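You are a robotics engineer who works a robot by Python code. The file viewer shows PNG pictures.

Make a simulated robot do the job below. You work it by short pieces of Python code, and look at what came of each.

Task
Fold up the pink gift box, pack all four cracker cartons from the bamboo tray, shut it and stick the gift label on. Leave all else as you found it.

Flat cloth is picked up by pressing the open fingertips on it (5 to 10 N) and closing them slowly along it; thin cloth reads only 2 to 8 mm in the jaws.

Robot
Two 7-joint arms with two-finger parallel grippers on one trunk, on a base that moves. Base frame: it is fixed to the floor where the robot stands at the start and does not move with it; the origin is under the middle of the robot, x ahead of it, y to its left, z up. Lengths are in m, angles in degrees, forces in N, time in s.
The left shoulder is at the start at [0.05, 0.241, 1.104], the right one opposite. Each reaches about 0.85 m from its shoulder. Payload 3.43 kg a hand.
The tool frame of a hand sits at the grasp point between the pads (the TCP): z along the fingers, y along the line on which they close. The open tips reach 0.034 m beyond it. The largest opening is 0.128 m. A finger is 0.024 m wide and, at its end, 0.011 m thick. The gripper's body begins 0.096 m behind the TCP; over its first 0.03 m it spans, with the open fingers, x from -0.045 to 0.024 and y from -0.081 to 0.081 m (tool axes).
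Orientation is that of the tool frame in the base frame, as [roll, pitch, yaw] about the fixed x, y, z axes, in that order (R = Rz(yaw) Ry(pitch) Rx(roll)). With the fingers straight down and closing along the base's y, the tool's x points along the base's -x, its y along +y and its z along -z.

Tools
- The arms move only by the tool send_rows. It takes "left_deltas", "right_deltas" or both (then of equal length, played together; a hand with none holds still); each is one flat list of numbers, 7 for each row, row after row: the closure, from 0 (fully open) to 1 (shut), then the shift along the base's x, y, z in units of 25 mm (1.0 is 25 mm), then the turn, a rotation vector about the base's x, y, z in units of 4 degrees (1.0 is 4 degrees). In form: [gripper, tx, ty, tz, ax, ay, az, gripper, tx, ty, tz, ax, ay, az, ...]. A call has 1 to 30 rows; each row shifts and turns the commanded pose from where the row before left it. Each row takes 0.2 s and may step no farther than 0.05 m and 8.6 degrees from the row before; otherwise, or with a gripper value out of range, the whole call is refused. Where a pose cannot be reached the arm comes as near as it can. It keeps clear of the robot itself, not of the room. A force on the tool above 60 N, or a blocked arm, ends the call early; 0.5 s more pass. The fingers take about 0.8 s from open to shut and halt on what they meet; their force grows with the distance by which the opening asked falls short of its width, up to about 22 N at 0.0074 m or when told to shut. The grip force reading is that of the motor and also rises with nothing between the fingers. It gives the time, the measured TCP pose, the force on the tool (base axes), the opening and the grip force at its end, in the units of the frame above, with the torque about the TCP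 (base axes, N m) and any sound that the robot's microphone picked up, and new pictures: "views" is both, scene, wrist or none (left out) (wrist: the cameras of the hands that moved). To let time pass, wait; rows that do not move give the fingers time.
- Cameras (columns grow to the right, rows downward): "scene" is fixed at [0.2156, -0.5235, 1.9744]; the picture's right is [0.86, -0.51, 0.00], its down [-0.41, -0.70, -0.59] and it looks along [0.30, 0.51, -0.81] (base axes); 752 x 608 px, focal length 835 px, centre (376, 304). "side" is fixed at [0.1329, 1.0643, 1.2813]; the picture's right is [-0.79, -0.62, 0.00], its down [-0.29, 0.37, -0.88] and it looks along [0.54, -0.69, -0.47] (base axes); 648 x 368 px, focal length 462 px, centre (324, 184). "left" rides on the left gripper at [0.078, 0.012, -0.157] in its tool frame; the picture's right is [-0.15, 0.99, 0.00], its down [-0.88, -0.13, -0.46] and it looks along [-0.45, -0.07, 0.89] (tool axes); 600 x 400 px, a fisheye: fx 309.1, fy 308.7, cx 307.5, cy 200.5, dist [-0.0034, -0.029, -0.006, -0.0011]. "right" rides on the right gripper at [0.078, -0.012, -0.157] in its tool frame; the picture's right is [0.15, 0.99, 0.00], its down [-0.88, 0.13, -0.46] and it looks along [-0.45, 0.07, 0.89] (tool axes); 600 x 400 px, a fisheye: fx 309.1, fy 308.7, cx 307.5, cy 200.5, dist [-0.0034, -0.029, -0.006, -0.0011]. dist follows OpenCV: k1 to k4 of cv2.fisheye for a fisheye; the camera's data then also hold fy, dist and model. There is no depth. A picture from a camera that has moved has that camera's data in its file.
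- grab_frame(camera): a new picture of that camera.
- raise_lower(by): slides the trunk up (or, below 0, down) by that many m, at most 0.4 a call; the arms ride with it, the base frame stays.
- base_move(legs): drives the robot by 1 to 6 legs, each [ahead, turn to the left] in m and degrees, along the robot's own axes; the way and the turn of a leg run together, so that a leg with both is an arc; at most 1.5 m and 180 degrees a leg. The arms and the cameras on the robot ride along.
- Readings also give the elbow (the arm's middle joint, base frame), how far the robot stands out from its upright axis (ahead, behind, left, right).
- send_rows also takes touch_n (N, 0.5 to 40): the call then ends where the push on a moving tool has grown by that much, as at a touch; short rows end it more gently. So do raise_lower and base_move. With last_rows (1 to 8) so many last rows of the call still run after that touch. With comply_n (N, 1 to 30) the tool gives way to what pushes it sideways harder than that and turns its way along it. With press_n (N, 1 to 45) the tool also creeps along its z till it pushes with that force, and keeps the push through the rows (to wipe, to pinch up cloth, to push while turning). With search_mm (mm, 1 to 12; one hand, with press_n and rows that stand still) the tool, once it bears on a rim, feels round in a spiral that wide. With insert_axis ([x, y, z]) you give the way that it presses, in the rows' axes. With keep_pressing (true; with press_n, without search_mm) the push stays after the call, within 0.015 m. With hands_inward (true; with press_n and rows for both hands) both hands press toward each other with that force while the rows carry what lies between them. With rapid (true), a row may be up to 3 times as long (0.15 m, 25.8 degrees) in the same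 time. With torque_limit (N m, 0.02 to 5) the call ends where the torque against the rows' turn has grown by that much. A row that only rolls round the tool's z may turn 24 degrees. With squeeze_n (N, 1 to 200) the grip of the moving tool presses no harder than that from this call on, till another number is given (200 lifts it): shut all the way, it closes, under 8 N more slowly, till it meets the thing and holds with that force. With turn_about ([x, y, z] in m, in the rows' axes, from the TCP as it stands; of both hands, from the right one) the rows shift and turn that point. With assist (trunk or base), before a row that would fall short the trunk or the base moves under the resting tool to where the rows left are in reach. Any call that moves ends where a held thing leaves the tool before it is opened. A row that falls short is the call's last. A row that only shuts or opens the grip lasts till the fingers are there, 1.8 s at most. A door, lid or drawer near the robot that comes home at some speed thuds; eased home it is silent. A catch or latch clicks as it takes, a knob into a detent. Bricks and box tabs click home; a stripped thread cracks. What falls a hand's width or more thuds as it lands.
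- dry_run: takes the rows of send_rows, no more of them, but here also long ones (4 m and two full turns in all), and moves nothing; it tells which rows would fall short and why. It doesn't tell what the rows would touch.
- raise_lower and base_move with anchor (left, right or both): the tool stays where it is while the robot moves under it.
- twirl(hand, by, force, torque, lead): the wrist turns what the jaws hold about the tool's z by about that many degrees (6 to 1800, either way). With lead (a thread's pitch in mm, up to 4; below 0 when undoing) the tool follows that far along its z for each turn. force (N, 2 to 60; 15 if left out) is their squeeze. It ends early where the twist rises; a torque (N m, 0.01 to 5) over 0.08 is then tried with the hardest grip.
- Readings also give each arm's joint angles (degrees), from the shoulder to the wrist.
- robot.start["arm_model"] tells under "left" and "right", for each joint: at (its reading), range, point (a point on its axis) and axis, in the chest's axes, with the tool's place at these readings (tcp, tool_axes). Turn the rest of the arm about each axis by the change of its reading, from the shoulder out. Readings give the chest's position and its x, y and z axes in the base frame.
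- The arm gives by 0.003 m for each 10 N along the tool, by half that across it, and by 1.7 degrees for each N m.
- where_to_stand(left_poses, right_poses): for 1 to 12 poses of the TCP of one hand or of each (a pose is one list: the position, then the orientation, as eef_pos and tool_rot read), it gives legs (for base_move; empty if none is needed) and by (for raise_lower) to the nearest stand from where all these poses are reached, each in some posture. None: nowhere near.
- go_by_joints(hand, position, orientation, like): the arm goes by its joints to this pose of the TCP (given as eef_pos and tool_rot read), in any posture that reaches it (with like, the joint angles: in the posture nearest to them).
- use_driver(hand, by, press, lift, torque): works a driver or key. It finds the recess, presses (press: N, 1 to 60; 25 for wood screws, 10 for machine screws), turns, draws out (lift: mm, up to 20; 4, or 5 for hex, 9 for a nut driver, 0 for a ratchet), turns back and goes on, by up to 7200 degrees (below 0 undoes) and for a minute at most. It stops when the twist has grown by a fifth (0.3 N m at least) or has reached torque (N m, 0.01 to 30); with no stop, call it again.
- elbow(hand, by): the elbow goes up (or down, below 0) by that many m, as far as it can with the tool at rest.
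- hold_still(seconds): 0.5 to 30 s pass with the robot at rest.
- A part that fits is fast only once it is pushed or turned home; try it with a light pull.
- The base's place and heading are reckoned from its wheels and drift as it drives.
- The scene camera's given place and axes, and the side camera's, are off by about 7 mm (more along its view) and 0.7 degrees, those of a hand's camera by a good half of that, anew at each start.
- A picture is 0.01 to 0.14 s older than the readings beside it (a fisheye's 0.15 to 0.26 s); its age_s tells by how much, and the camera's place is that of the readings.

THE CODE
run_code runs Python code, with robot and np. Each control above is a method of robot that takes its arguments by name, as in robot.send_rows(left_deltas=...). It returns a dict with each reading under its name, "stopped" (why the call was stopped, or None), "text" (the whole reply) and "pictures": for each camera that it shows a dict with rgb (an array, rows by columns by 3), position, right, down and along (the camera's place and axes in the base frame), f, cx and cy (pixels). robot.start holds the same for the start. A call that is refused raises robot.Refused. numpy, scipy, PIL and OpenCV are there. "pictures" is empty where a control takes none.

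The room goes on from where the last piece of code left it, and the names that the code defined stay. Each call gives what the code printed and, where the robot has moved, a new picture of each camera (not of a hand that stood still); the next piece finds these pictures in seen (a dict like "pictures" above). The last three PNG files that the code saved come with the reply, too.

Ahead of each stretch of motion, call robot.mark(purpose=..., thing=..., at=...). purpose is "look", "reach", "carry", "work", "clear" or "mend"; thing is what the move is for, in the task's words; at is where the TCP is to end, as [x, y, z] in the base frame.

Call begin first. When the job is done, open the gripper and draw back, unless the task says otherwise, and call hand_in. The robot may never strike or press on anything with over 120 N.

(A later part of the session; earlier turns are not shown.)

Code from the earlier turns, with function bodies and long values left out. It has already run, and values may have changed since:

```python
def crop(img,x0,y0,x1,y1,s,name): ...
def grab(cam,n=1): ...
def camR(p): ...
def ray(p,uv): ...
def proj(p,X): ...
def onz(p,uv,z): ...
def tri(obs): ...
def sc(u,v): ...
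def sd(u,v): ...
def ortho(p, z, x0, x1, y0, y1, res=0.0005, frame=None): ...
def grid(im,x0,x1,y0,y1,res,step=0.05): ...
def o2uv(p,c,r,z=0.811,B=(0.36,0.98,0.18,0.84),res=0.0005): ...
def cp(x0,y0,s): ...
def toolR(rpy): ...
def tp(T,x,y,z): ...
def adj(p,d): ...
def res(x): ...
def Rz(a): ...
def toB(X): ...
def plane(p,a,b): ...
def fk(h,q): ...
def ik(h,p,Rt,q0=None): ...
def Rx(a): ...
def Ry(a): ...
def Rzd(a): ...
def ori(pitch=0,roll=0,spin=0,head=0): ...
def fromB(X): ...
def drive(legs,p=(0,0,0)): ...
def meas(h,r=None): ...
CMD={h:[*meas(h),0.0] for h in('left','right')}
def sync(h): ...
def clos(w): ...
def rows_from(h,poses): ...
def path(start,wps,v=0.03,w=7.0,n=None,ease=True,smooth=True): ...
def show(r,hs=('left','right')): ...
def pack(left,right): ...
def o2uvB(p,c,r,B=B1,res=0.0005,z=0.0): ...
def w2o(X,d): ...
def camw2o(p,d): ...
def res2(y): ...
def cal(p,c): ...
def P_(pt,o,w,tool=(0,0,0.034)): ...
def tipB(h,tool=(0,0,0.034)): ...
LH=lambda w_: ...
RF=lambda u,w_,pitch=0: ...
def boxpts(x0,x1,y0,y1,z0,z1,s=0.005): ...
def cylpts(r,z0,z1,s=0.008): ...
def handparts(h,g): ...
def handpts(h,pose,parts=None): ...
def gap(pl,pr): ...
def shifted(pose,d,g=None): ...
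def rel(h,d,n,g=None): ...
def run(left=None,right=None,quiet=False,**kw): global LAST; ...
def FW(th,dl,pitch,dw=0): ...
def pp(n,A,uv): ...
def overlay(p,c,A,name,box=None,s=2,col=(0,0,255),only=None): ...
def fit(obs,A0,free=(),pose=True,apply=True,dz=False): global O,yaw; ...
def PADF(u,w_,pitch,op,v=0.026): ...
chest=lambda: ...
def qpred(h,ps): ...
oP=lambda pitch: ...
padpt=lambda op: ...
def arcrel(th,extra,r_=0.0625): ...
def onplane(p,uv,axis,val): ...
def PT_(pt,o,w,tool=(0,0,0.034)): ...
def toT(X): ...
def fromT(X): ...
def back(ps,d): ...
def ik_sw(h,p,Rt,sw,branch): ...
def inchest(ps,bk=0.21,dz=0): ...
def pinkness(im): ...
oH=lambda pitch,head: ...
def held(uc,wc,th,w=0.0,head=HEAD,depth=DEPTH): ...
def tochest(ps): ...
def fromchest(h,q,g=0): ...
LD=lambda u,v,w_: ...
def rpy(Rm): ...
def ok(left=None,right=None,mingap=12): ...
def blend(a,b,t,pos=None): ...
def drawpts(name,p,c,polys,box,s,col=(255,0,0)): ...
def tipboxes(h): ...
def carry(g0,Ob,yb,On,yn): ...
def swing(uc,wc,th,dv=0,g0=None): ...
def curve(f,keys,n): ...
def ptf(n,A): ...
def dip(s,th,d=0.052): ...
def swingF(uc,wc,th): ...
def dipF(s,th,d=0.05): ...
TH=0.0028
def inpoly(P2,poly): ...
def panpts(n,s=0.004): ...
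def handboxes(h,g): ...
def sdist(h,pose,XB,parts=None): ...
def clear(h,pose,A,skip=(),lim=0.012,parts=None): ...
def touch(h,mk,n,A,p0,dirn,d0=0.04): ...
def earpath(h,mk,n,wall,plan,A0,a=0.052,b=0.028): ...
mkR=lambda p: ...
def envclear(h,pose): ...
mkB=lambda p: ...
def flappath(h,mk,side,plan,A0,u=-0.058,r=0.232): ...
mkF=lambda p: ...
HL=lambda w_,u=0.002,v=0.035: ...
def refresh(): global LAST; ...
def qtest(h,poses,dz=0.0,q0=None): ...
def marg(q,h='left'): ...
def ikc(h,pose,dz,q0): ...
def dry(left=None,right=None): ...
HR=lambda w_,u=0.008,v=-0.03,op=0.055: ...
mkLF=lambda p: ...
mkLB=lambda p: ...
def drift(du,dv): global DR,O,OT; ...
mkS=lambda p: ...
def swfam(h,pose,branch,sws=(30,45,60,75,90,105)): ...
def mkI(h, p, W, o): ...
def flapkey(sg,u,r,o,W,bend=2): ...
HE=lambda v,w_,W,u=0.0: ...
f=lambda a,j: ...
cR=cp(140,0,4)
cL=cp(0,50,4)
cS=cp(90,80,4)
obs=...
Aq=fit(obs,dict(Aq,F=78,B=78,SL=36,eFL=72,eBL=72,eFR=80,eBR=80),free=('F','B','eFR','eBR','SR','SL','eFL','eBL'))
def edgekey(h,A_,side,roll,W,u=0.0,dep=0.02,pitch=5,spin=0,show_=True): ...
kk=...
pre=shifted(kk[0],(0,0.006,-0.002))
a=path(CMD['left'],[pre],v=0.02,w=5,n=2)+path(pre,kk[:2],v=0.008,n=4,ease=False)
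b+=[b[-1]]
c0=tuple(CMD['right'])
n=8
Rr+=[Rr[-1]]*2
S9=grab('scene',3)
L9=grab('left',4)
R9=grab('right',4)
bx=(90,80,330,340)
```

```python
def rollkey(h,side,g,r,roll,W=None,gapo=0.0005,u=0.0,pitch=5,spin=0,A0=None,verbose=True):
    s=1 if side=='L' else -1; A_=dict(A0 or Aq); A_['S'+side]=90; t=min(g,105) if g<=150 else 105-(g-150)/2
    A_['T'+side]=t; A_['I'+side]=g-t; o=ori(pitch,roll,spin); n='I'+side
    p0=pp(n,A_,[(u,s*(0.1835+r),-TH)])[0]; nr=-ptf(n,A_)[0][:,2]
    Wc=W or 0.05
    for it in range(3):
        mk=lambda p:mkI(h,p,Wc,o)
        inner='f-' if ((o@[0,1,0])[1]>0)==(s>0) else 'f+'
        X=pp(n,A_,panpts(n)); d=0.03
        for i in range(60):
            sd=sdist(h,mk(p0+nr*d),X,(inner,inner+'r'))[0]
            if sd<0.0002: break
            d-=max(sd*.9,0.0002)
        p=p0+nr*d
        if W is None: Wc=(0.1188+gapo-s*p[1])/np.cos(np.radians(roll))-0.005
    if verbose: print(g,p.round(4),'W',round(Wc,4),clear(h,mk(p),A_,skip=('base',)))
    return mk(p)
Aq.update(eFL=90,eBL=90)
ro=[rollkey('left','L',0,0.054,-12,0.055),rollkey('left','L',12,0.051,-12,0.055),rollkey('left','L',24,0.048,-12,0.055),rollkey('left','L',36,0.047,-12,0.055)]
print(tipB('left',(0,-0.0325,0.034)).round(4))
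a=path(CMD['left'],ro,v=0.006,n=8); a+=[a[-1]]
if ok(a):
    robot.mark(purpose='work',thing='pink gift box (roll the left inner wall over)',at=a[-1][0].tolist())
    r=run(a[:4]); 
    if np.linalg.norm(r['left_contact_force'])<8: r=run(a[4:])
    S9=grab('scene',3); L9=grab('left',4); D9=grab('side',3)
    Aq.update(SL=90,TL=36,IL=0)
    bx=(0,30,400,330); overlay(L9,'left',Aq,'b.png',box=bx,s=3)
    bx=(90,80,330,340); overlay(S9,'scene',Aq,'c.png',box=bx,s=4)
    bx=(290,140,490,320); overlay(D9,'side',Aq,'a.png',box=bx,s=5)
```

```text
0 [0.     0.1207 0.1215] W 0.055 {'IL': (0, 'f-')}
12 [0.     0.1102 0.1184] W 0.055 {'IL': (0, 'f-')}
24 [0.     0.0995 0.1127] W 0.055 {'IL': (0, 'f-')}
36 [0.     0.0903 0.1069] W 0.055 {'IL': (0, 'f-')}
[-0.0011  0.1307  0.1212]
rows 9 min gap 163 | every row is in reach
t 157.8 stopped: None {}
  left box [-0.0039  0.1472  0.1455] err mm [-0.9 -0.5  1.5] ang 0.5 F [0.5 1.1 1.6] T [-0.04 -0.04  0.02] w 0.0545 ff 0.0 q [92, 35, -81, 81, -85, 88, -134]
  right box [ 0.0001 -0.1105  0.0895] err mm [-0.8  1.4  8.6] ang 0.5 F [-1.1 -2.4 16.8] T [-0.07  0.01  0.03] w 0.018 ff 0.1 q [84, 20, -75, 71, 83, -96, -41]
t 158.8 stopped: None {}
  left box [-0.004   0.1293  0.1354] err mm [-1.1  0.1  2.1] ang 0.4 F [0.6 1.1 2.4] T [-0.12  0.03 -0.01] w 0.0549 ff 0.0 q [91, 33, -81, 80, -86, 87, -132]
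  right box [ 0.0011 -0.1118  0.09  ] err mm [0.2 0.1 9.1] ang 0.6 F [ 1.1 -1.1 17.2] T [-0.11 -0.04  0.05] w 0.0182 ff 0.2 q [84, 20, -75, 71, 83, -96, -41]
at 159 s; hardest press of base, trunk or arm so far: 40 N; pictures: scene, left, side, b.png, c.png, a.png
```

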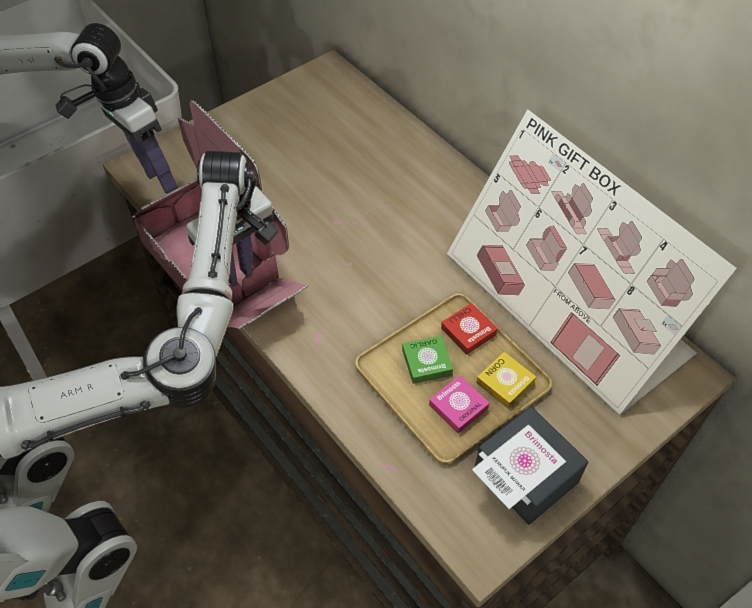

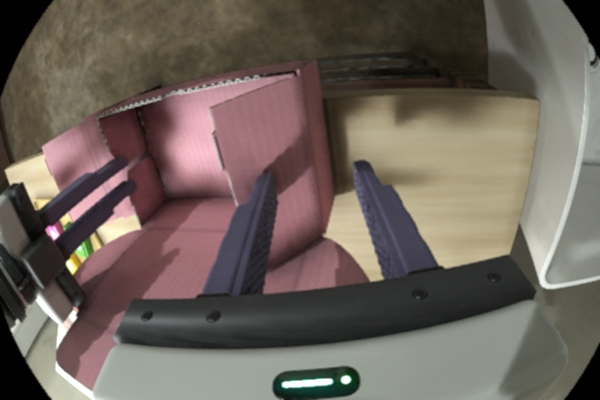

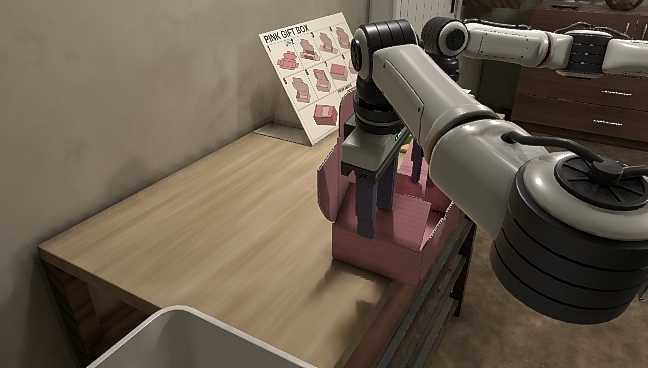

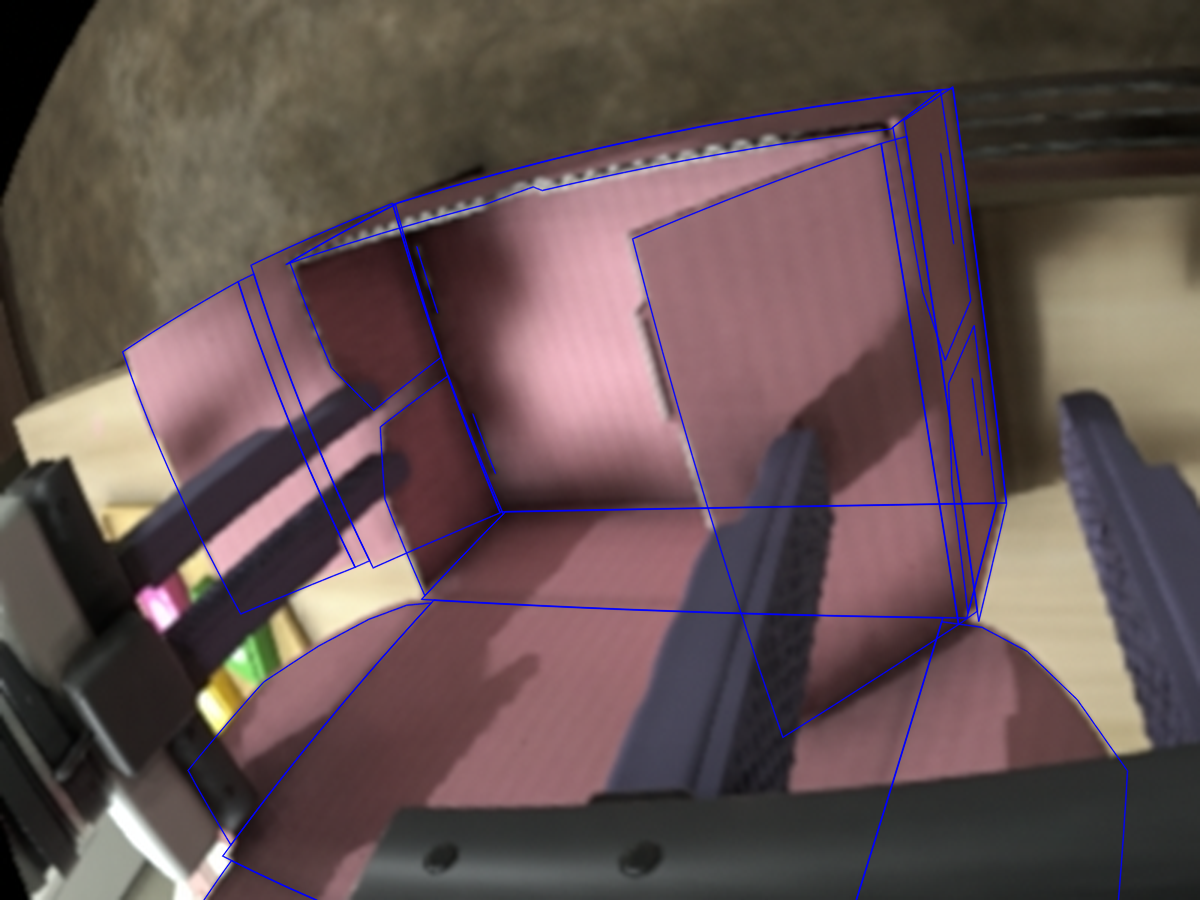

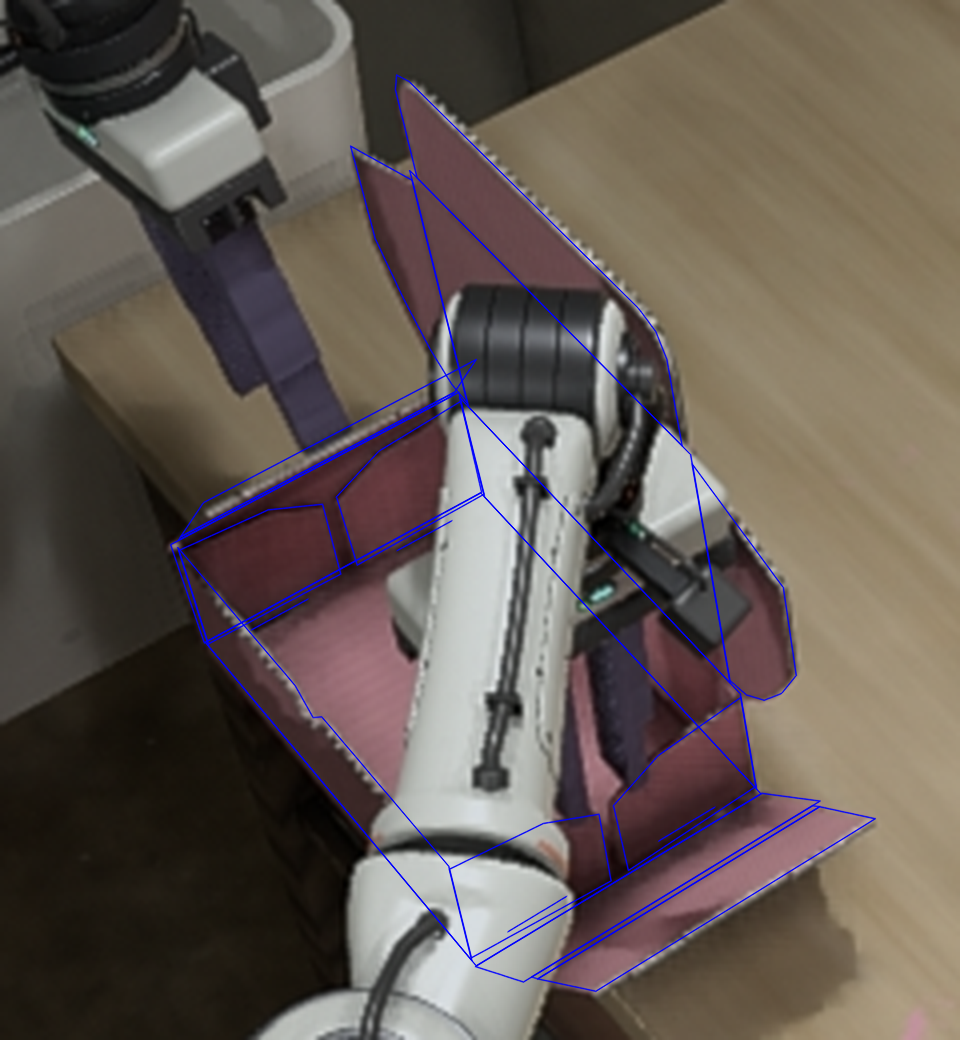

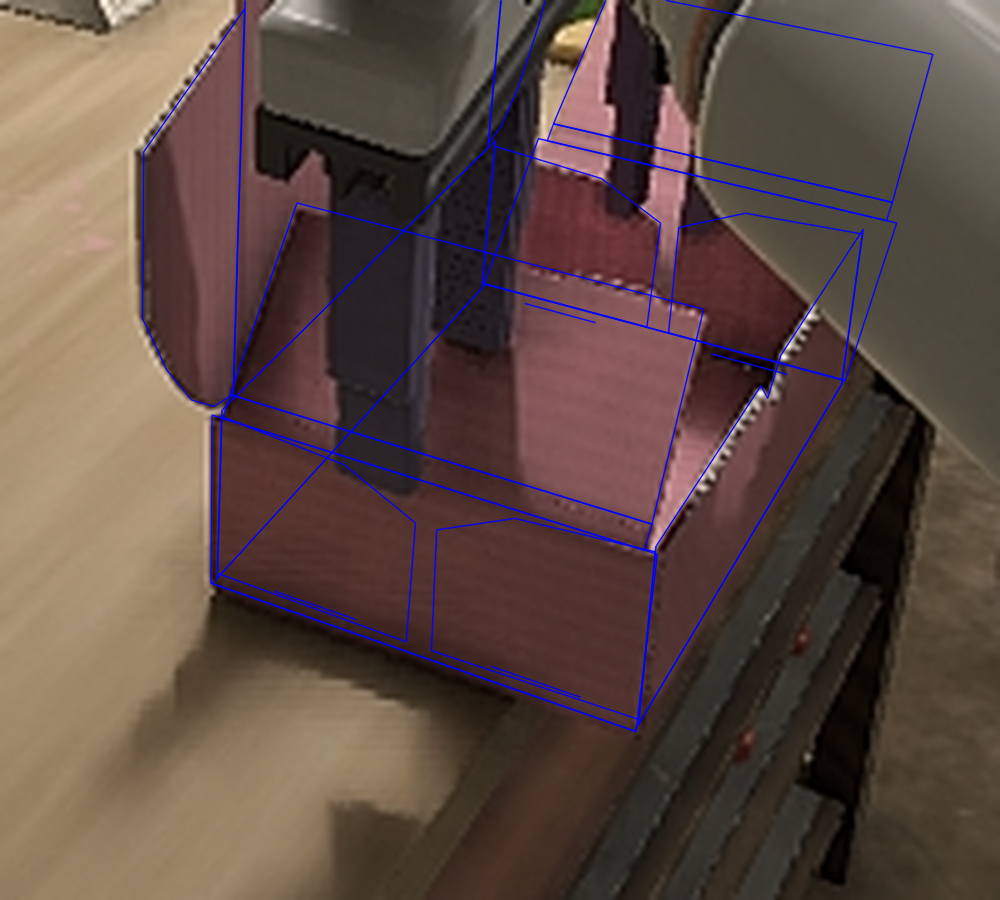

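```python
ro=[rollkey('left','L',55,0.046,-12,0.055),rollkey('left','L',75,0.045,-12,0.052),rollkey('left','L',92,0.045,-12,gapo=0.003),rollkey('left','L',110,0.045,-11,gapo=0.0005),rollkey('left','L',130,0.044,-9,gapo=0),rollkey('left','L',150,0.043,-6,gapo=0,pitch=3)]
ro2=[rollkey('left','L',165,0.043,-3,gapo=-0.0005,pitch=1),rollkey('left','L',178,0.044,0,gapo=-0.0005,pitch=0)]
a=path(CMD['left'],ro+ro2,v=0.008,n=18,ease=False,smooth=False)
# the jaws start about a row later than the arm
a=[(p,Rm,a[min(i+1,len(a)-1)][2]*0.6+g*0.4) for i,(p,Rm,g) in enumerate(a)]
for l in a: print(toB(l[0]+l[1]@[0,0,.034]).round(4),round(0.128*(1-l[2]),4))
ok(a)
```

```text
55 [0.     0.0795 0.0956] W 0.055 {'IL': (0, 'f-')}
75 [0.     0.0728 0.0803] W 0.052 {'SL': (10, 'f+'), 'TL': (12, 'f+'), 'IL': (0, 'f-')}
92 [0.     0.071  0.0672] W 0.047 {'eFL': (7, 'f+'), 'eBL': (8, 'f+'), 'SL': (5, 'f+'), 'TL': (8, 'f+'), 'IL': (0, 'f-')}
110 [0.     0.0729 0.0545] W 0.0423 {'eFL': (4, 'f+'), 'eBL': (4, 'f+'), 'SL': (3, 'f+'), 'TL': (7, 'f+'), 'IL': (0, 'f-')}
130 [0.     0.0786 0.0448] W 0.0357 {'eFL': (3, 'f+'), 'eBL': (4, 'f+'), 'SL': (3, 'f+'), 'TL': (7, 'f+'), 'IL': (0, 'f-')}
150 [0.     0.0871 0.0372] W 0.0269 {'eFL': (4, 'f+'), 'eBL': (4, 'f+'), 'SL': (3, 'f+'), 'TL': (6, 'f+'), 'IL': (0, 'f-')}
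165 [0.     0.0946 0.0338] W 0.0187 {'eFL': (3, 'f+'), 'eBL': (3, 'f+'), 'SL': (1, 'f+r'), 'TL': (4, 'f+r'), 'IL': (0, 'f-')}
178 [0.     0.1002 0.0316] W 0.0131 {'eFL': (3, 'f+'), 'eBL': (3, 'f+'), 'SL': (-1, 'f+r'), 'TL': (2, 'f+r'), 'IL': (0, 'f-r')}
[0.     0.119  0.0969] 0.055
[0.     0.116  0.0937] 0.055
[0.     0.1129 0.0905] 0.0548
[0.     0.1103 0.087 ] 0.0542
[0.     0.1082 0.0831] 0.0534
[0.     0.1061 0.0792] 0.0526
[0.     0.1039 0.0753] 0.0515
[-0.      0.1023  0.0712] 0.0499
[0.     0.1008 0.067 ] 0.0482
[0.     0.0994 0.0628] 0.0465
[0.     0.0988 0.0584] 0.0448
[-0.      0.0987  0.054 ] 0.043
[0.     0.0986 0.0495] 0.0402
[0.    0.1   0.045] 0.0364
[0.     0.1016 0.0406] 0.031
[0.     0.1047 0.0364] 0.0236
[0.     0.1083 0.0335] 0.016
[-0.      0.1117  0.0316] 0.0131
rows 18 min gap 120 | every row is in reach
at 159 s; hardest press of base, trunk or arm so far: 40 N; pictures: scene, side
```

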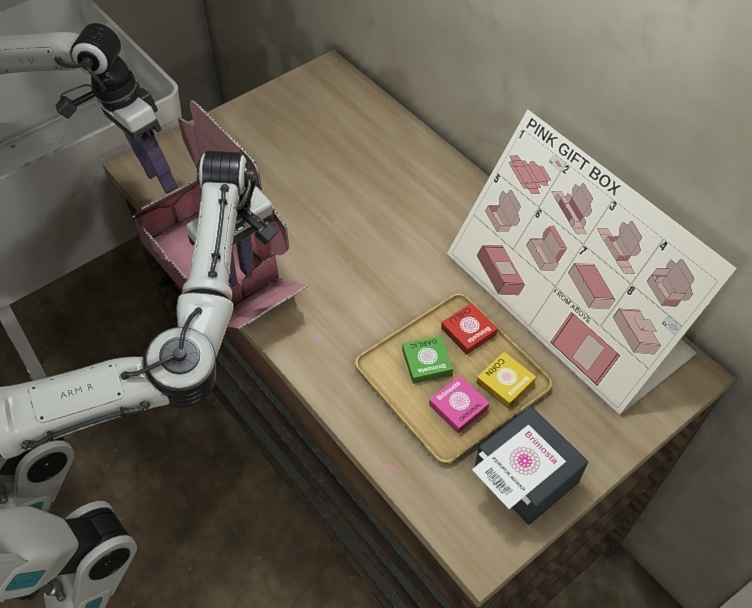

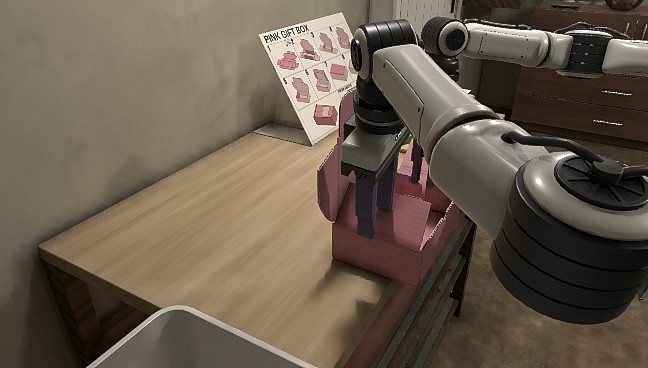

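```python
def bygamma(G,Kp,gs):
    out=[]
    for g in gs:
        i=min(np.searchsorted(G,g,side='left'),len(G)-1); i=max(i,1); out.append(blend(Kp[i-1],Kp[i],float(np.clip((g-G[i-1])/(G[i]-G[i-1]),0,1))))
    return out
def jaws(ps,g0,lead=0.6,step=0.0032):
    out=[]; cur=g0
    for i,(p,Rm,g) in enumerate(ps):
        want=ps[min(i+1,len(ps)-1)][2]*lead+g*(1-lead)
        if abs(want-cur)*0.128>=step: cur=want
        out.append((p,Rm,cur))
    return out
GS=[44,53,62,71,80,89,98,107,116,125,134,142,150,157,164,171,178]
a=jaws(bygamma([36,55,75,92,110,130,150,165,178],[tuple(CMD['left'])]+ro+ro2,GS),CMD['left'][2])
print([round(0.128*(1-l[2]),4) for l in a])
robot.mark(purpose='work',thing='pink gift box (roll the left inner wall down)',at=a[-1][0].tolist())
r=run(a[:12]); print([l for l in r['text'].split('\n') if 'sound' in l or 'click' in l])
if not r['stopped'] and np.linalg.norm(r['left_contact_force'])<9:
    r=run(a[12:]+[a[-1]]*2); print(r['text'])
S9=grab('scene',3); L9=grab('left',4); D9=grab('side',3); R9=grab('right',3)
Aq.update(SL=90,TL=90,IL=88)
bx=(100,30,450,300); overlay(L9,'left',None,'b.png',box=bx,s=4)
bx=(110,150,250,290); overlay(S9,'scene',None,'c.png',box=bx,s=7)
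bx=(290,140,490,320); overlay(D9,'side',Aq,'a.png',box=bx,s=5)
```

```text
[0.055, 0.055, 0.055, 0.0513, 0.0513, 0.0464, 0.0464, 0.0414, 0.0414, 0.0353, 0.0318, 0.0283, 0.0246, 0.0208, 0.0174, 0.0174, 0.0131]
t 161.9 stopped: stopped in row 12 (left hand): the held thing left the tool; the commanded pose is now the measured one {}
  left box [-0.0027  0.1087  0.074 ] err mm [0. 0. 0.] ang 0.0 F [-1.2 -0.   3. ] T [-0.03  0.06  0.  ] w 0.0276 ff 2.4 q [89, 28, -87, 78, -90, 84, -130]
  right box [ 0.0014 -0.1098  0.0923] err mm [0. 0. 0.] ang 0.0 F [-1.4 -0.8  6.8] T [-0.07  0.07  0.02] w 0.0197 ff 0.1 q [84, 20, -75, 71, 83, -96, -41]
[]
at 162 s; hardest press of base, trunk or arm so far: 40 N; pictures: scene, left, side, b.png, c.png, a.png
```

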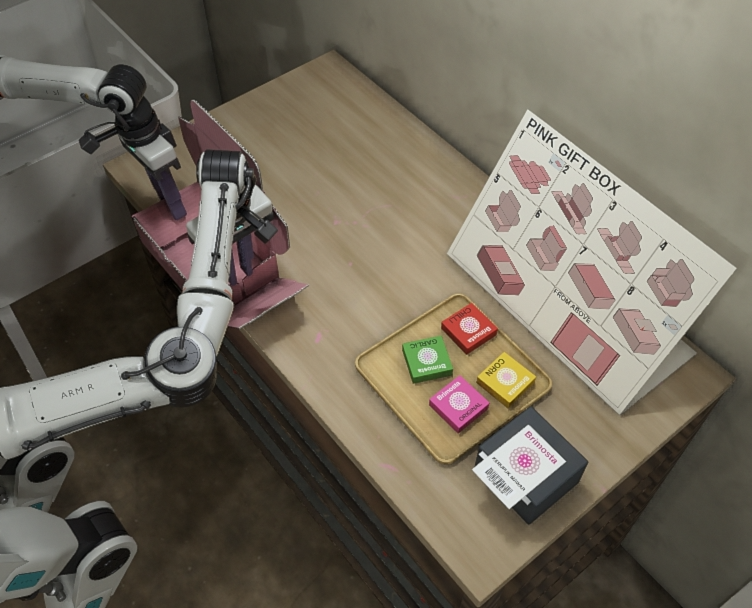

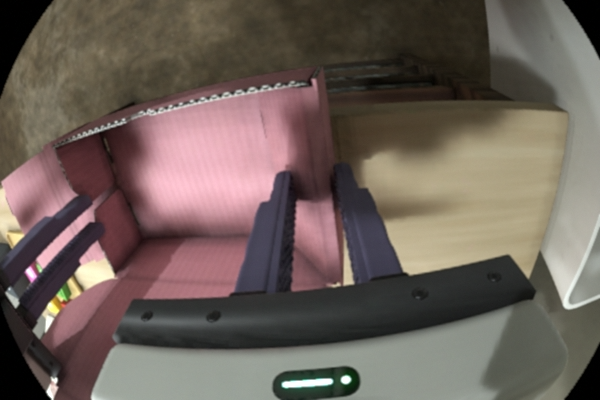

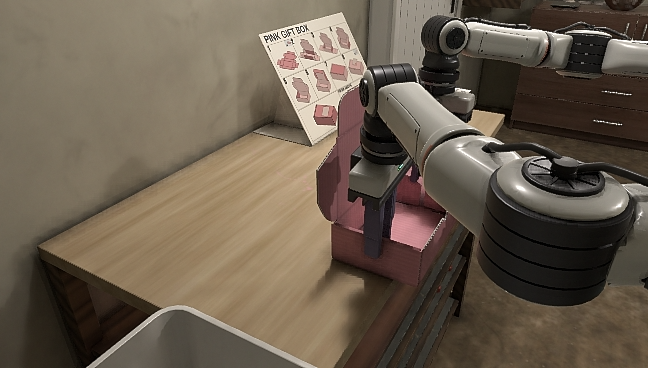

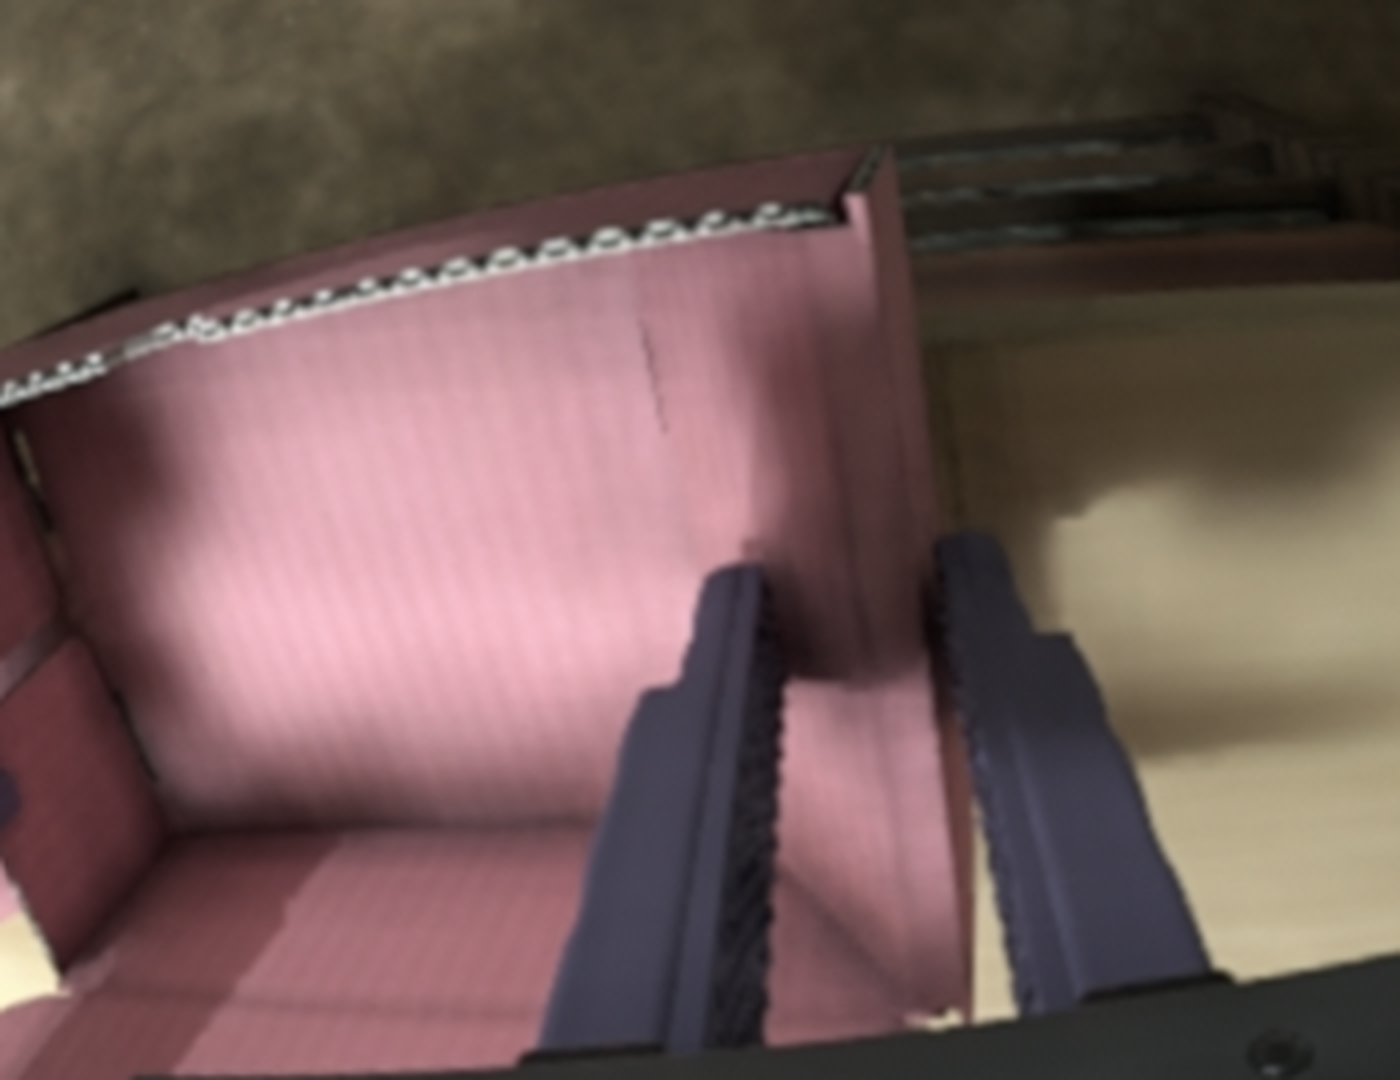

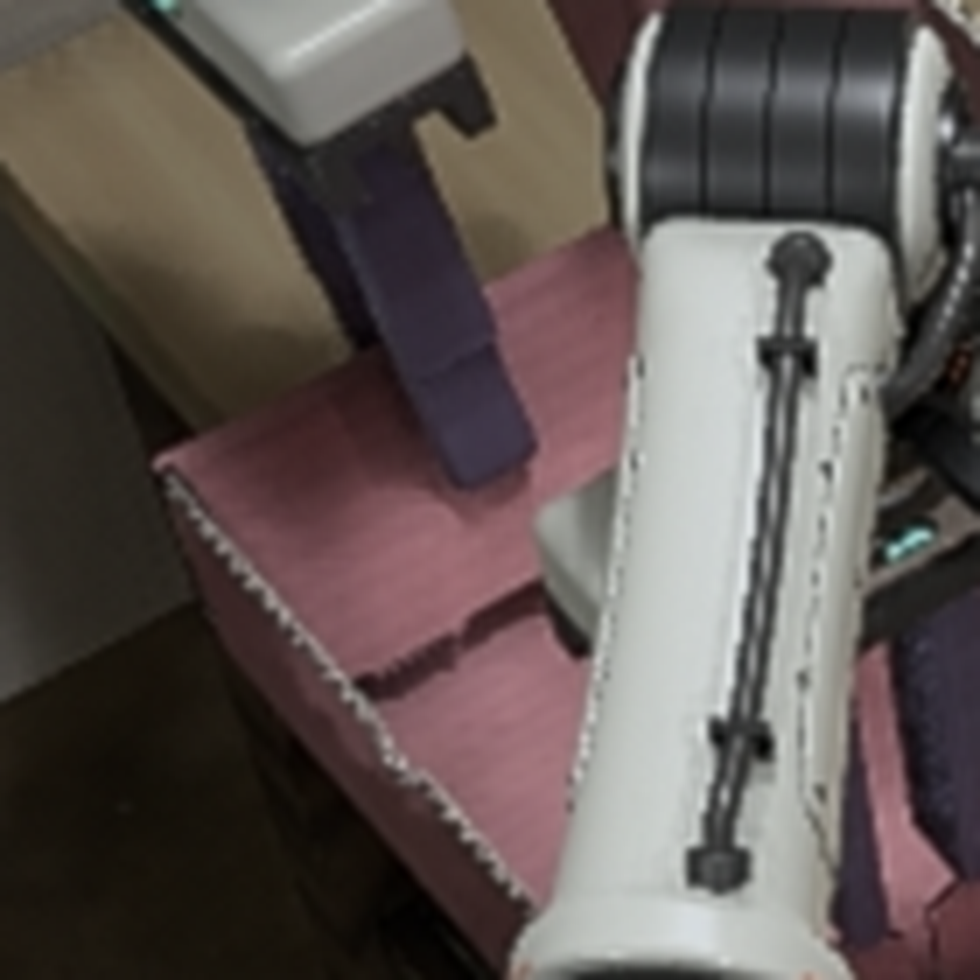

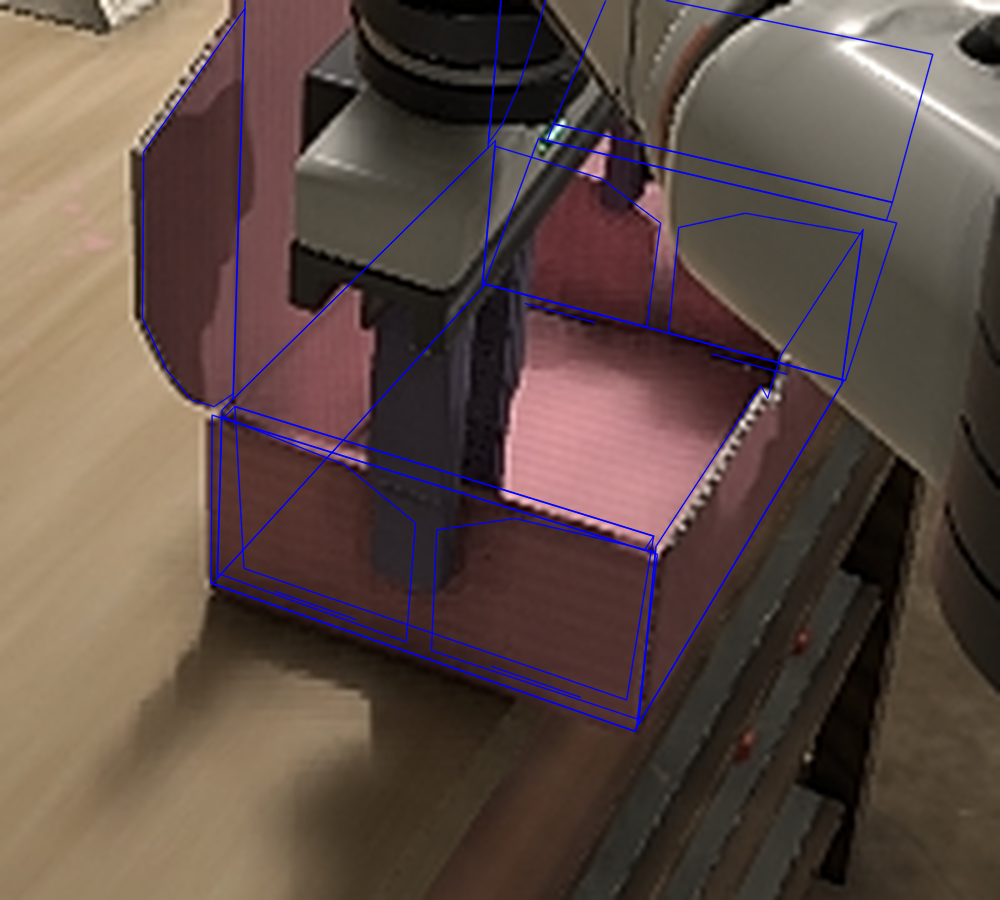

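```python
def snd(r): return [l for l in r['text'].split('\n') if any(k in l for k in('sound','click','heard','thud','lean','micro'))]
KL=[ro[-1]]+ro2
b=bygamma([150,165,178],KL,[152,160,167,173,178])
Ws=[0.024,0.0205,0.017,0.0135,0.010]
b=[(p,Rm,clos(w_)) for (p,Rm,g),w_ in zip(b,Ws)]
b+=[shifted(b[-1],(0,0.001,-0.001),clos(0.0055))]*3
Rr=rel('right',(0,0,-0.005),2)
robot.mark(purpose='work',thing='pink gift box (press the left inner wall against the ears)',at=b[-1][0].tolist())
r=run(b,Rr); print(snd(r))
S9=grab('scene',3); L9=grab('left',4); D9=grab('side',3); R9=grab('right',3)
bx=(100,30,450,300); overlay(L9,'left',None,'b.png',box=bx,s=4)
bx=(110,150,250,290); overlay(S9,'scene',Aq,'c.png',box=bx,s=7)
bx=(290,140,490,320); overlay(D9,'side',None,'a.png',box=bx,s=5)
```

```text
t 163.6 stopped: None {}
  left box [-0.0001  0.1098  0.0713] err mm [-0.1 -2.9  6.6] ang 1.4 F [-1.5 -4.1 10.5] T [-0.46 -0.11  0.1 ] w 0.0177 ff 21.0 q [90, 22, -90, 71, -90, 89, -132]
  right box [ 0.0013 -0.1097  0.0915] err mm [-0.1  0.1  4.2] ang 0.6 F [ 0.8 -0.1 12.1] T [-0.08 -0.02 -0.02] w 0.0198 ff 0.2 q [84, 20, -75, 71, 83, -96, -41]
[]
at 164 s; hardest press of base, trunk or arm so far: 40 N; pictures: scene, left, side, b.png, c.png, a.png
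```

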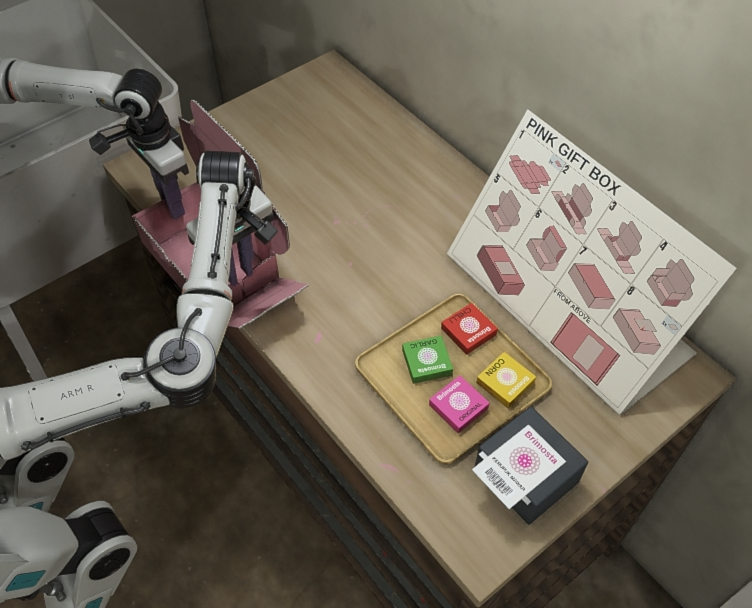

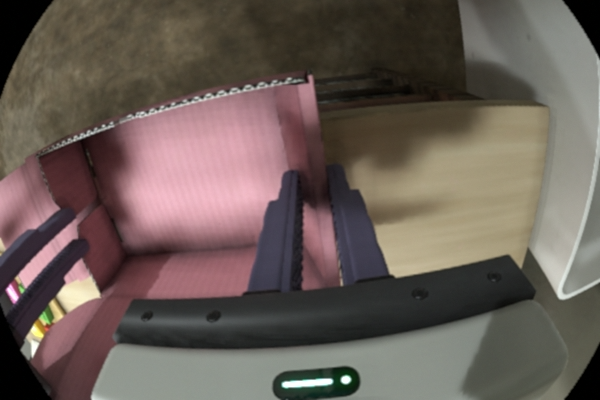

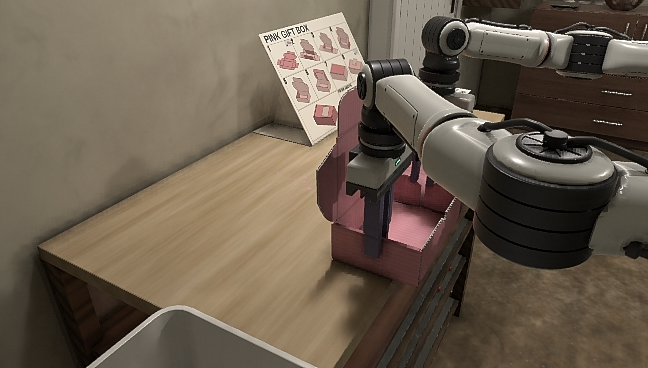

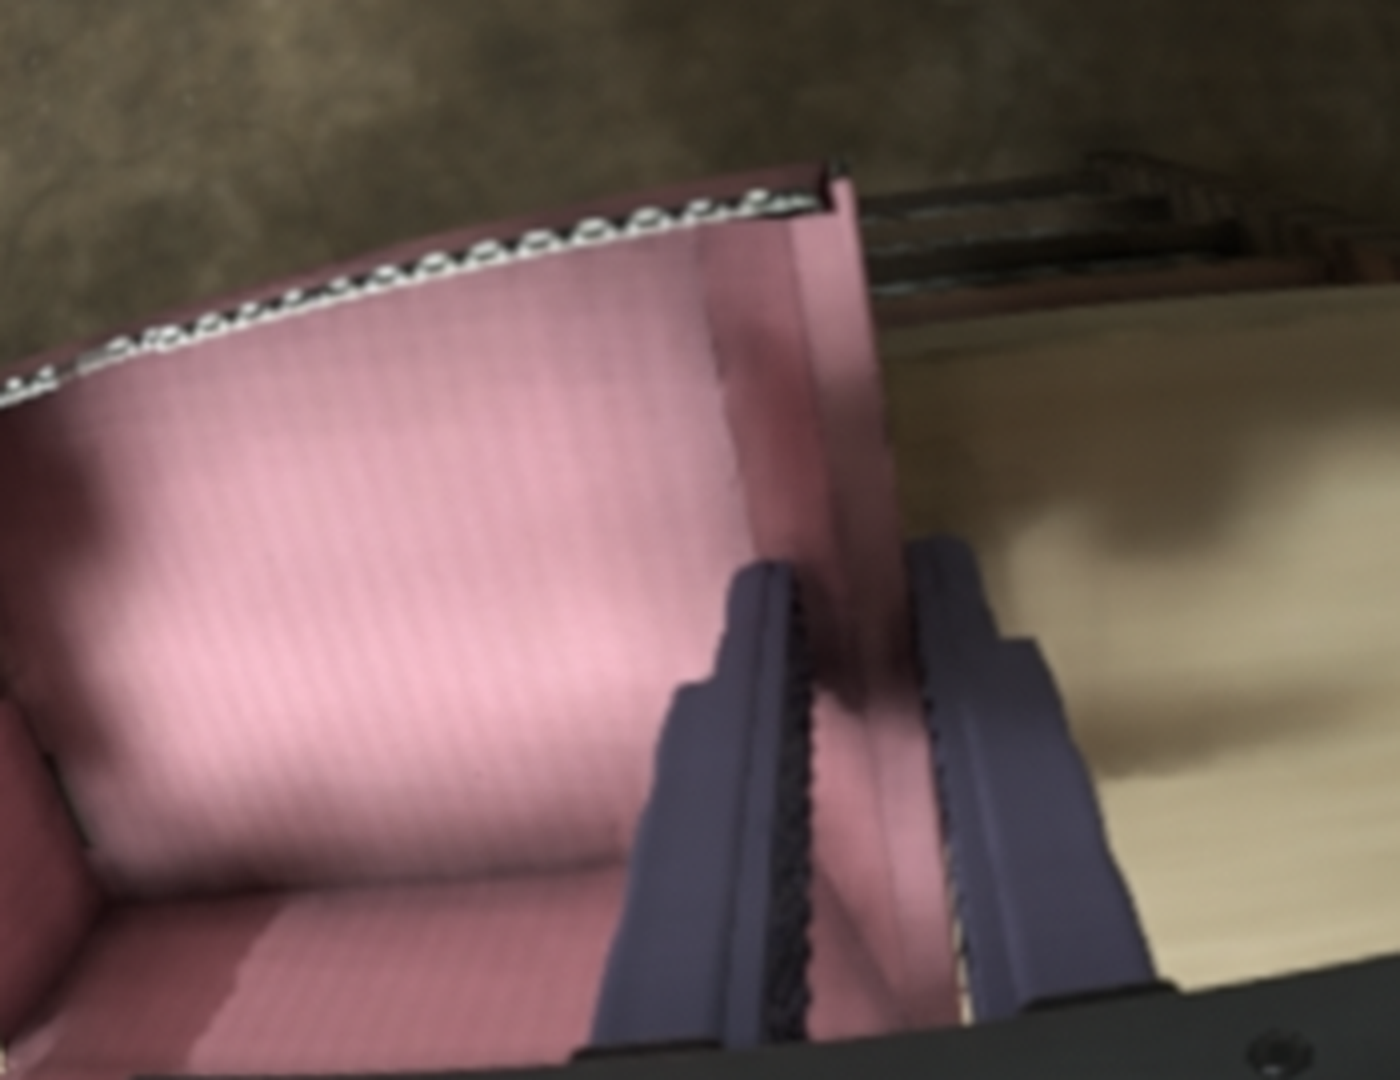

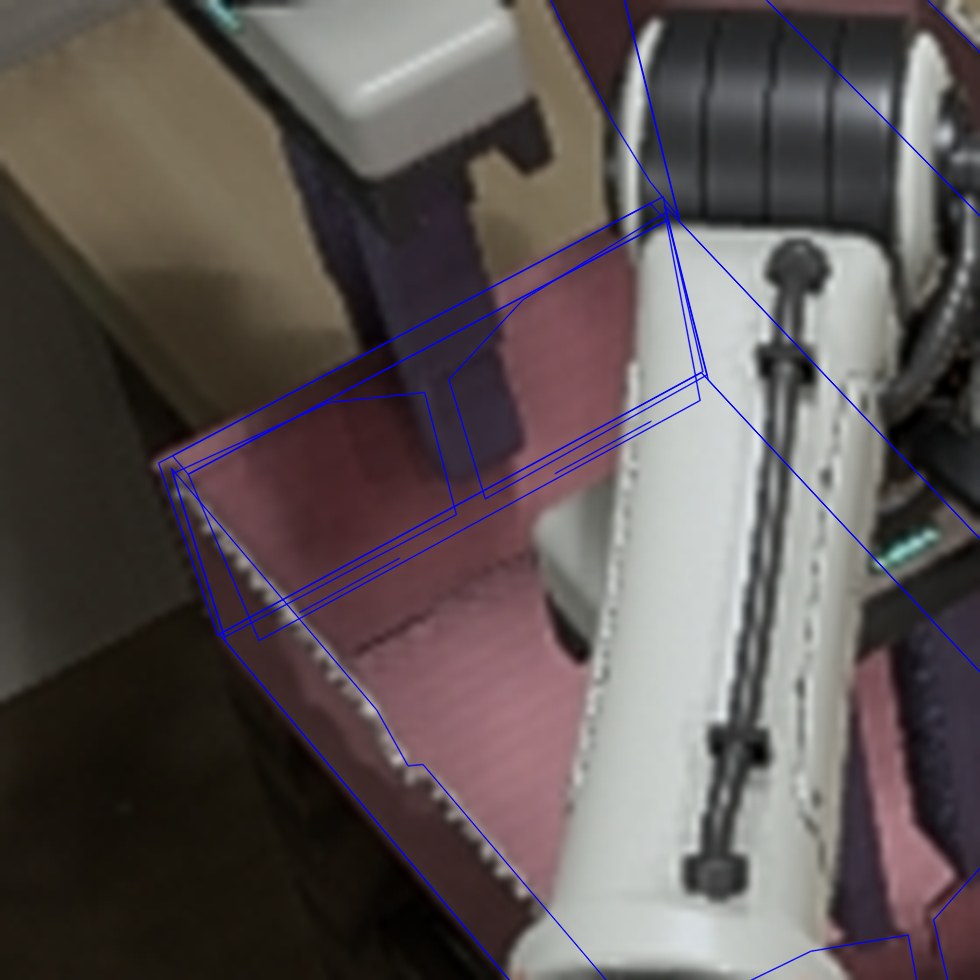

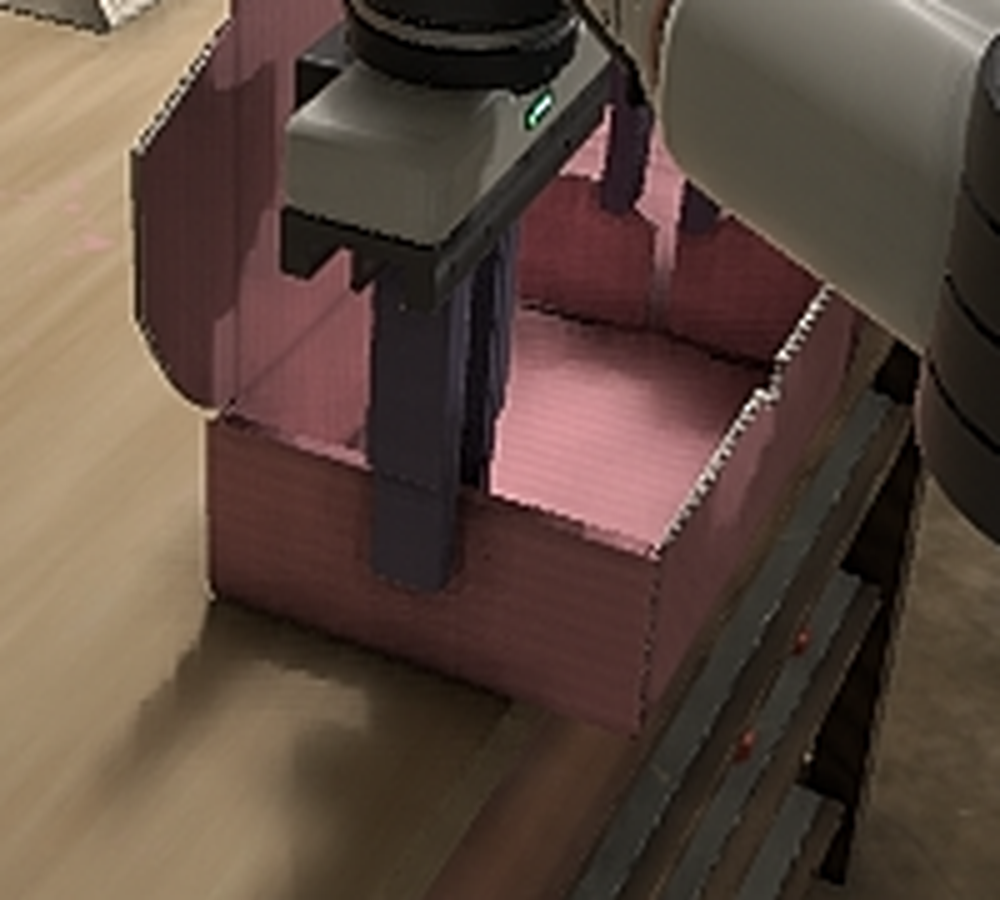

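```python
oV=ori(0,0,0); WL=lambda W,w_,vo=0.1190,u=0.0:P_((u,vo-max(W,0.0105)/2,w_),oV,W)
b=[WL(0.0235,0.033,0.1195),WL(0.028,0.026,0.1195),WL(0.028,0.018,0.1195),WL(0.028,0.0125),WL(0.024,0.0125),WL(0.020,0.0135),WL(0.016,0.0145),WL(0.012,0.0155),WL(0.0045,0.0155),WL(0.0045,0.0155),WL(0.0045,0.0155)]
robot.mark(purpose='work',thing='pink gift box (press the left inner wall against the ears)',at=b[-1][0].tolist())
r=run(b); print(snd(r))
S9=grab('scene',3); L9=grab('left',4); D9=grab('side',3); R9=grab('right',3)
bx=(100,30,450,300); overlay(L9,'left',None,'b.png',box=bx,s=3)
bx=(110,150,250,290); overlay(S9,'scene',Aq,'c.png',box=bx,s=7)
```

```text
t 166.0 stopped: None {}
  left box [-0.0005  0.1104  0.0537] err mm [-0.5 -3.4  4.2] ang 1.0 F [-0.  -3.7  5.9] T [-0.49  0.06  0.04] w 0.0144 ff 16.8 q [88, 22, -90, 70, -90, 88, -132]
  right box [ 0.0011 -0.1096  0.0916] err mm [-0.4  0.3  4.3] ang 0.5 F [-1.3 -0.7 11.7] T [-0.07  0.   -0.03] w 0.0189 ff 0.0 q [84, 20, -75, 71, 83, -96, -41]
[]
at 166 s; hardest press of base, trunk or arm so far: 40 N; pictures: scene, left, side, b.png, c.png
```

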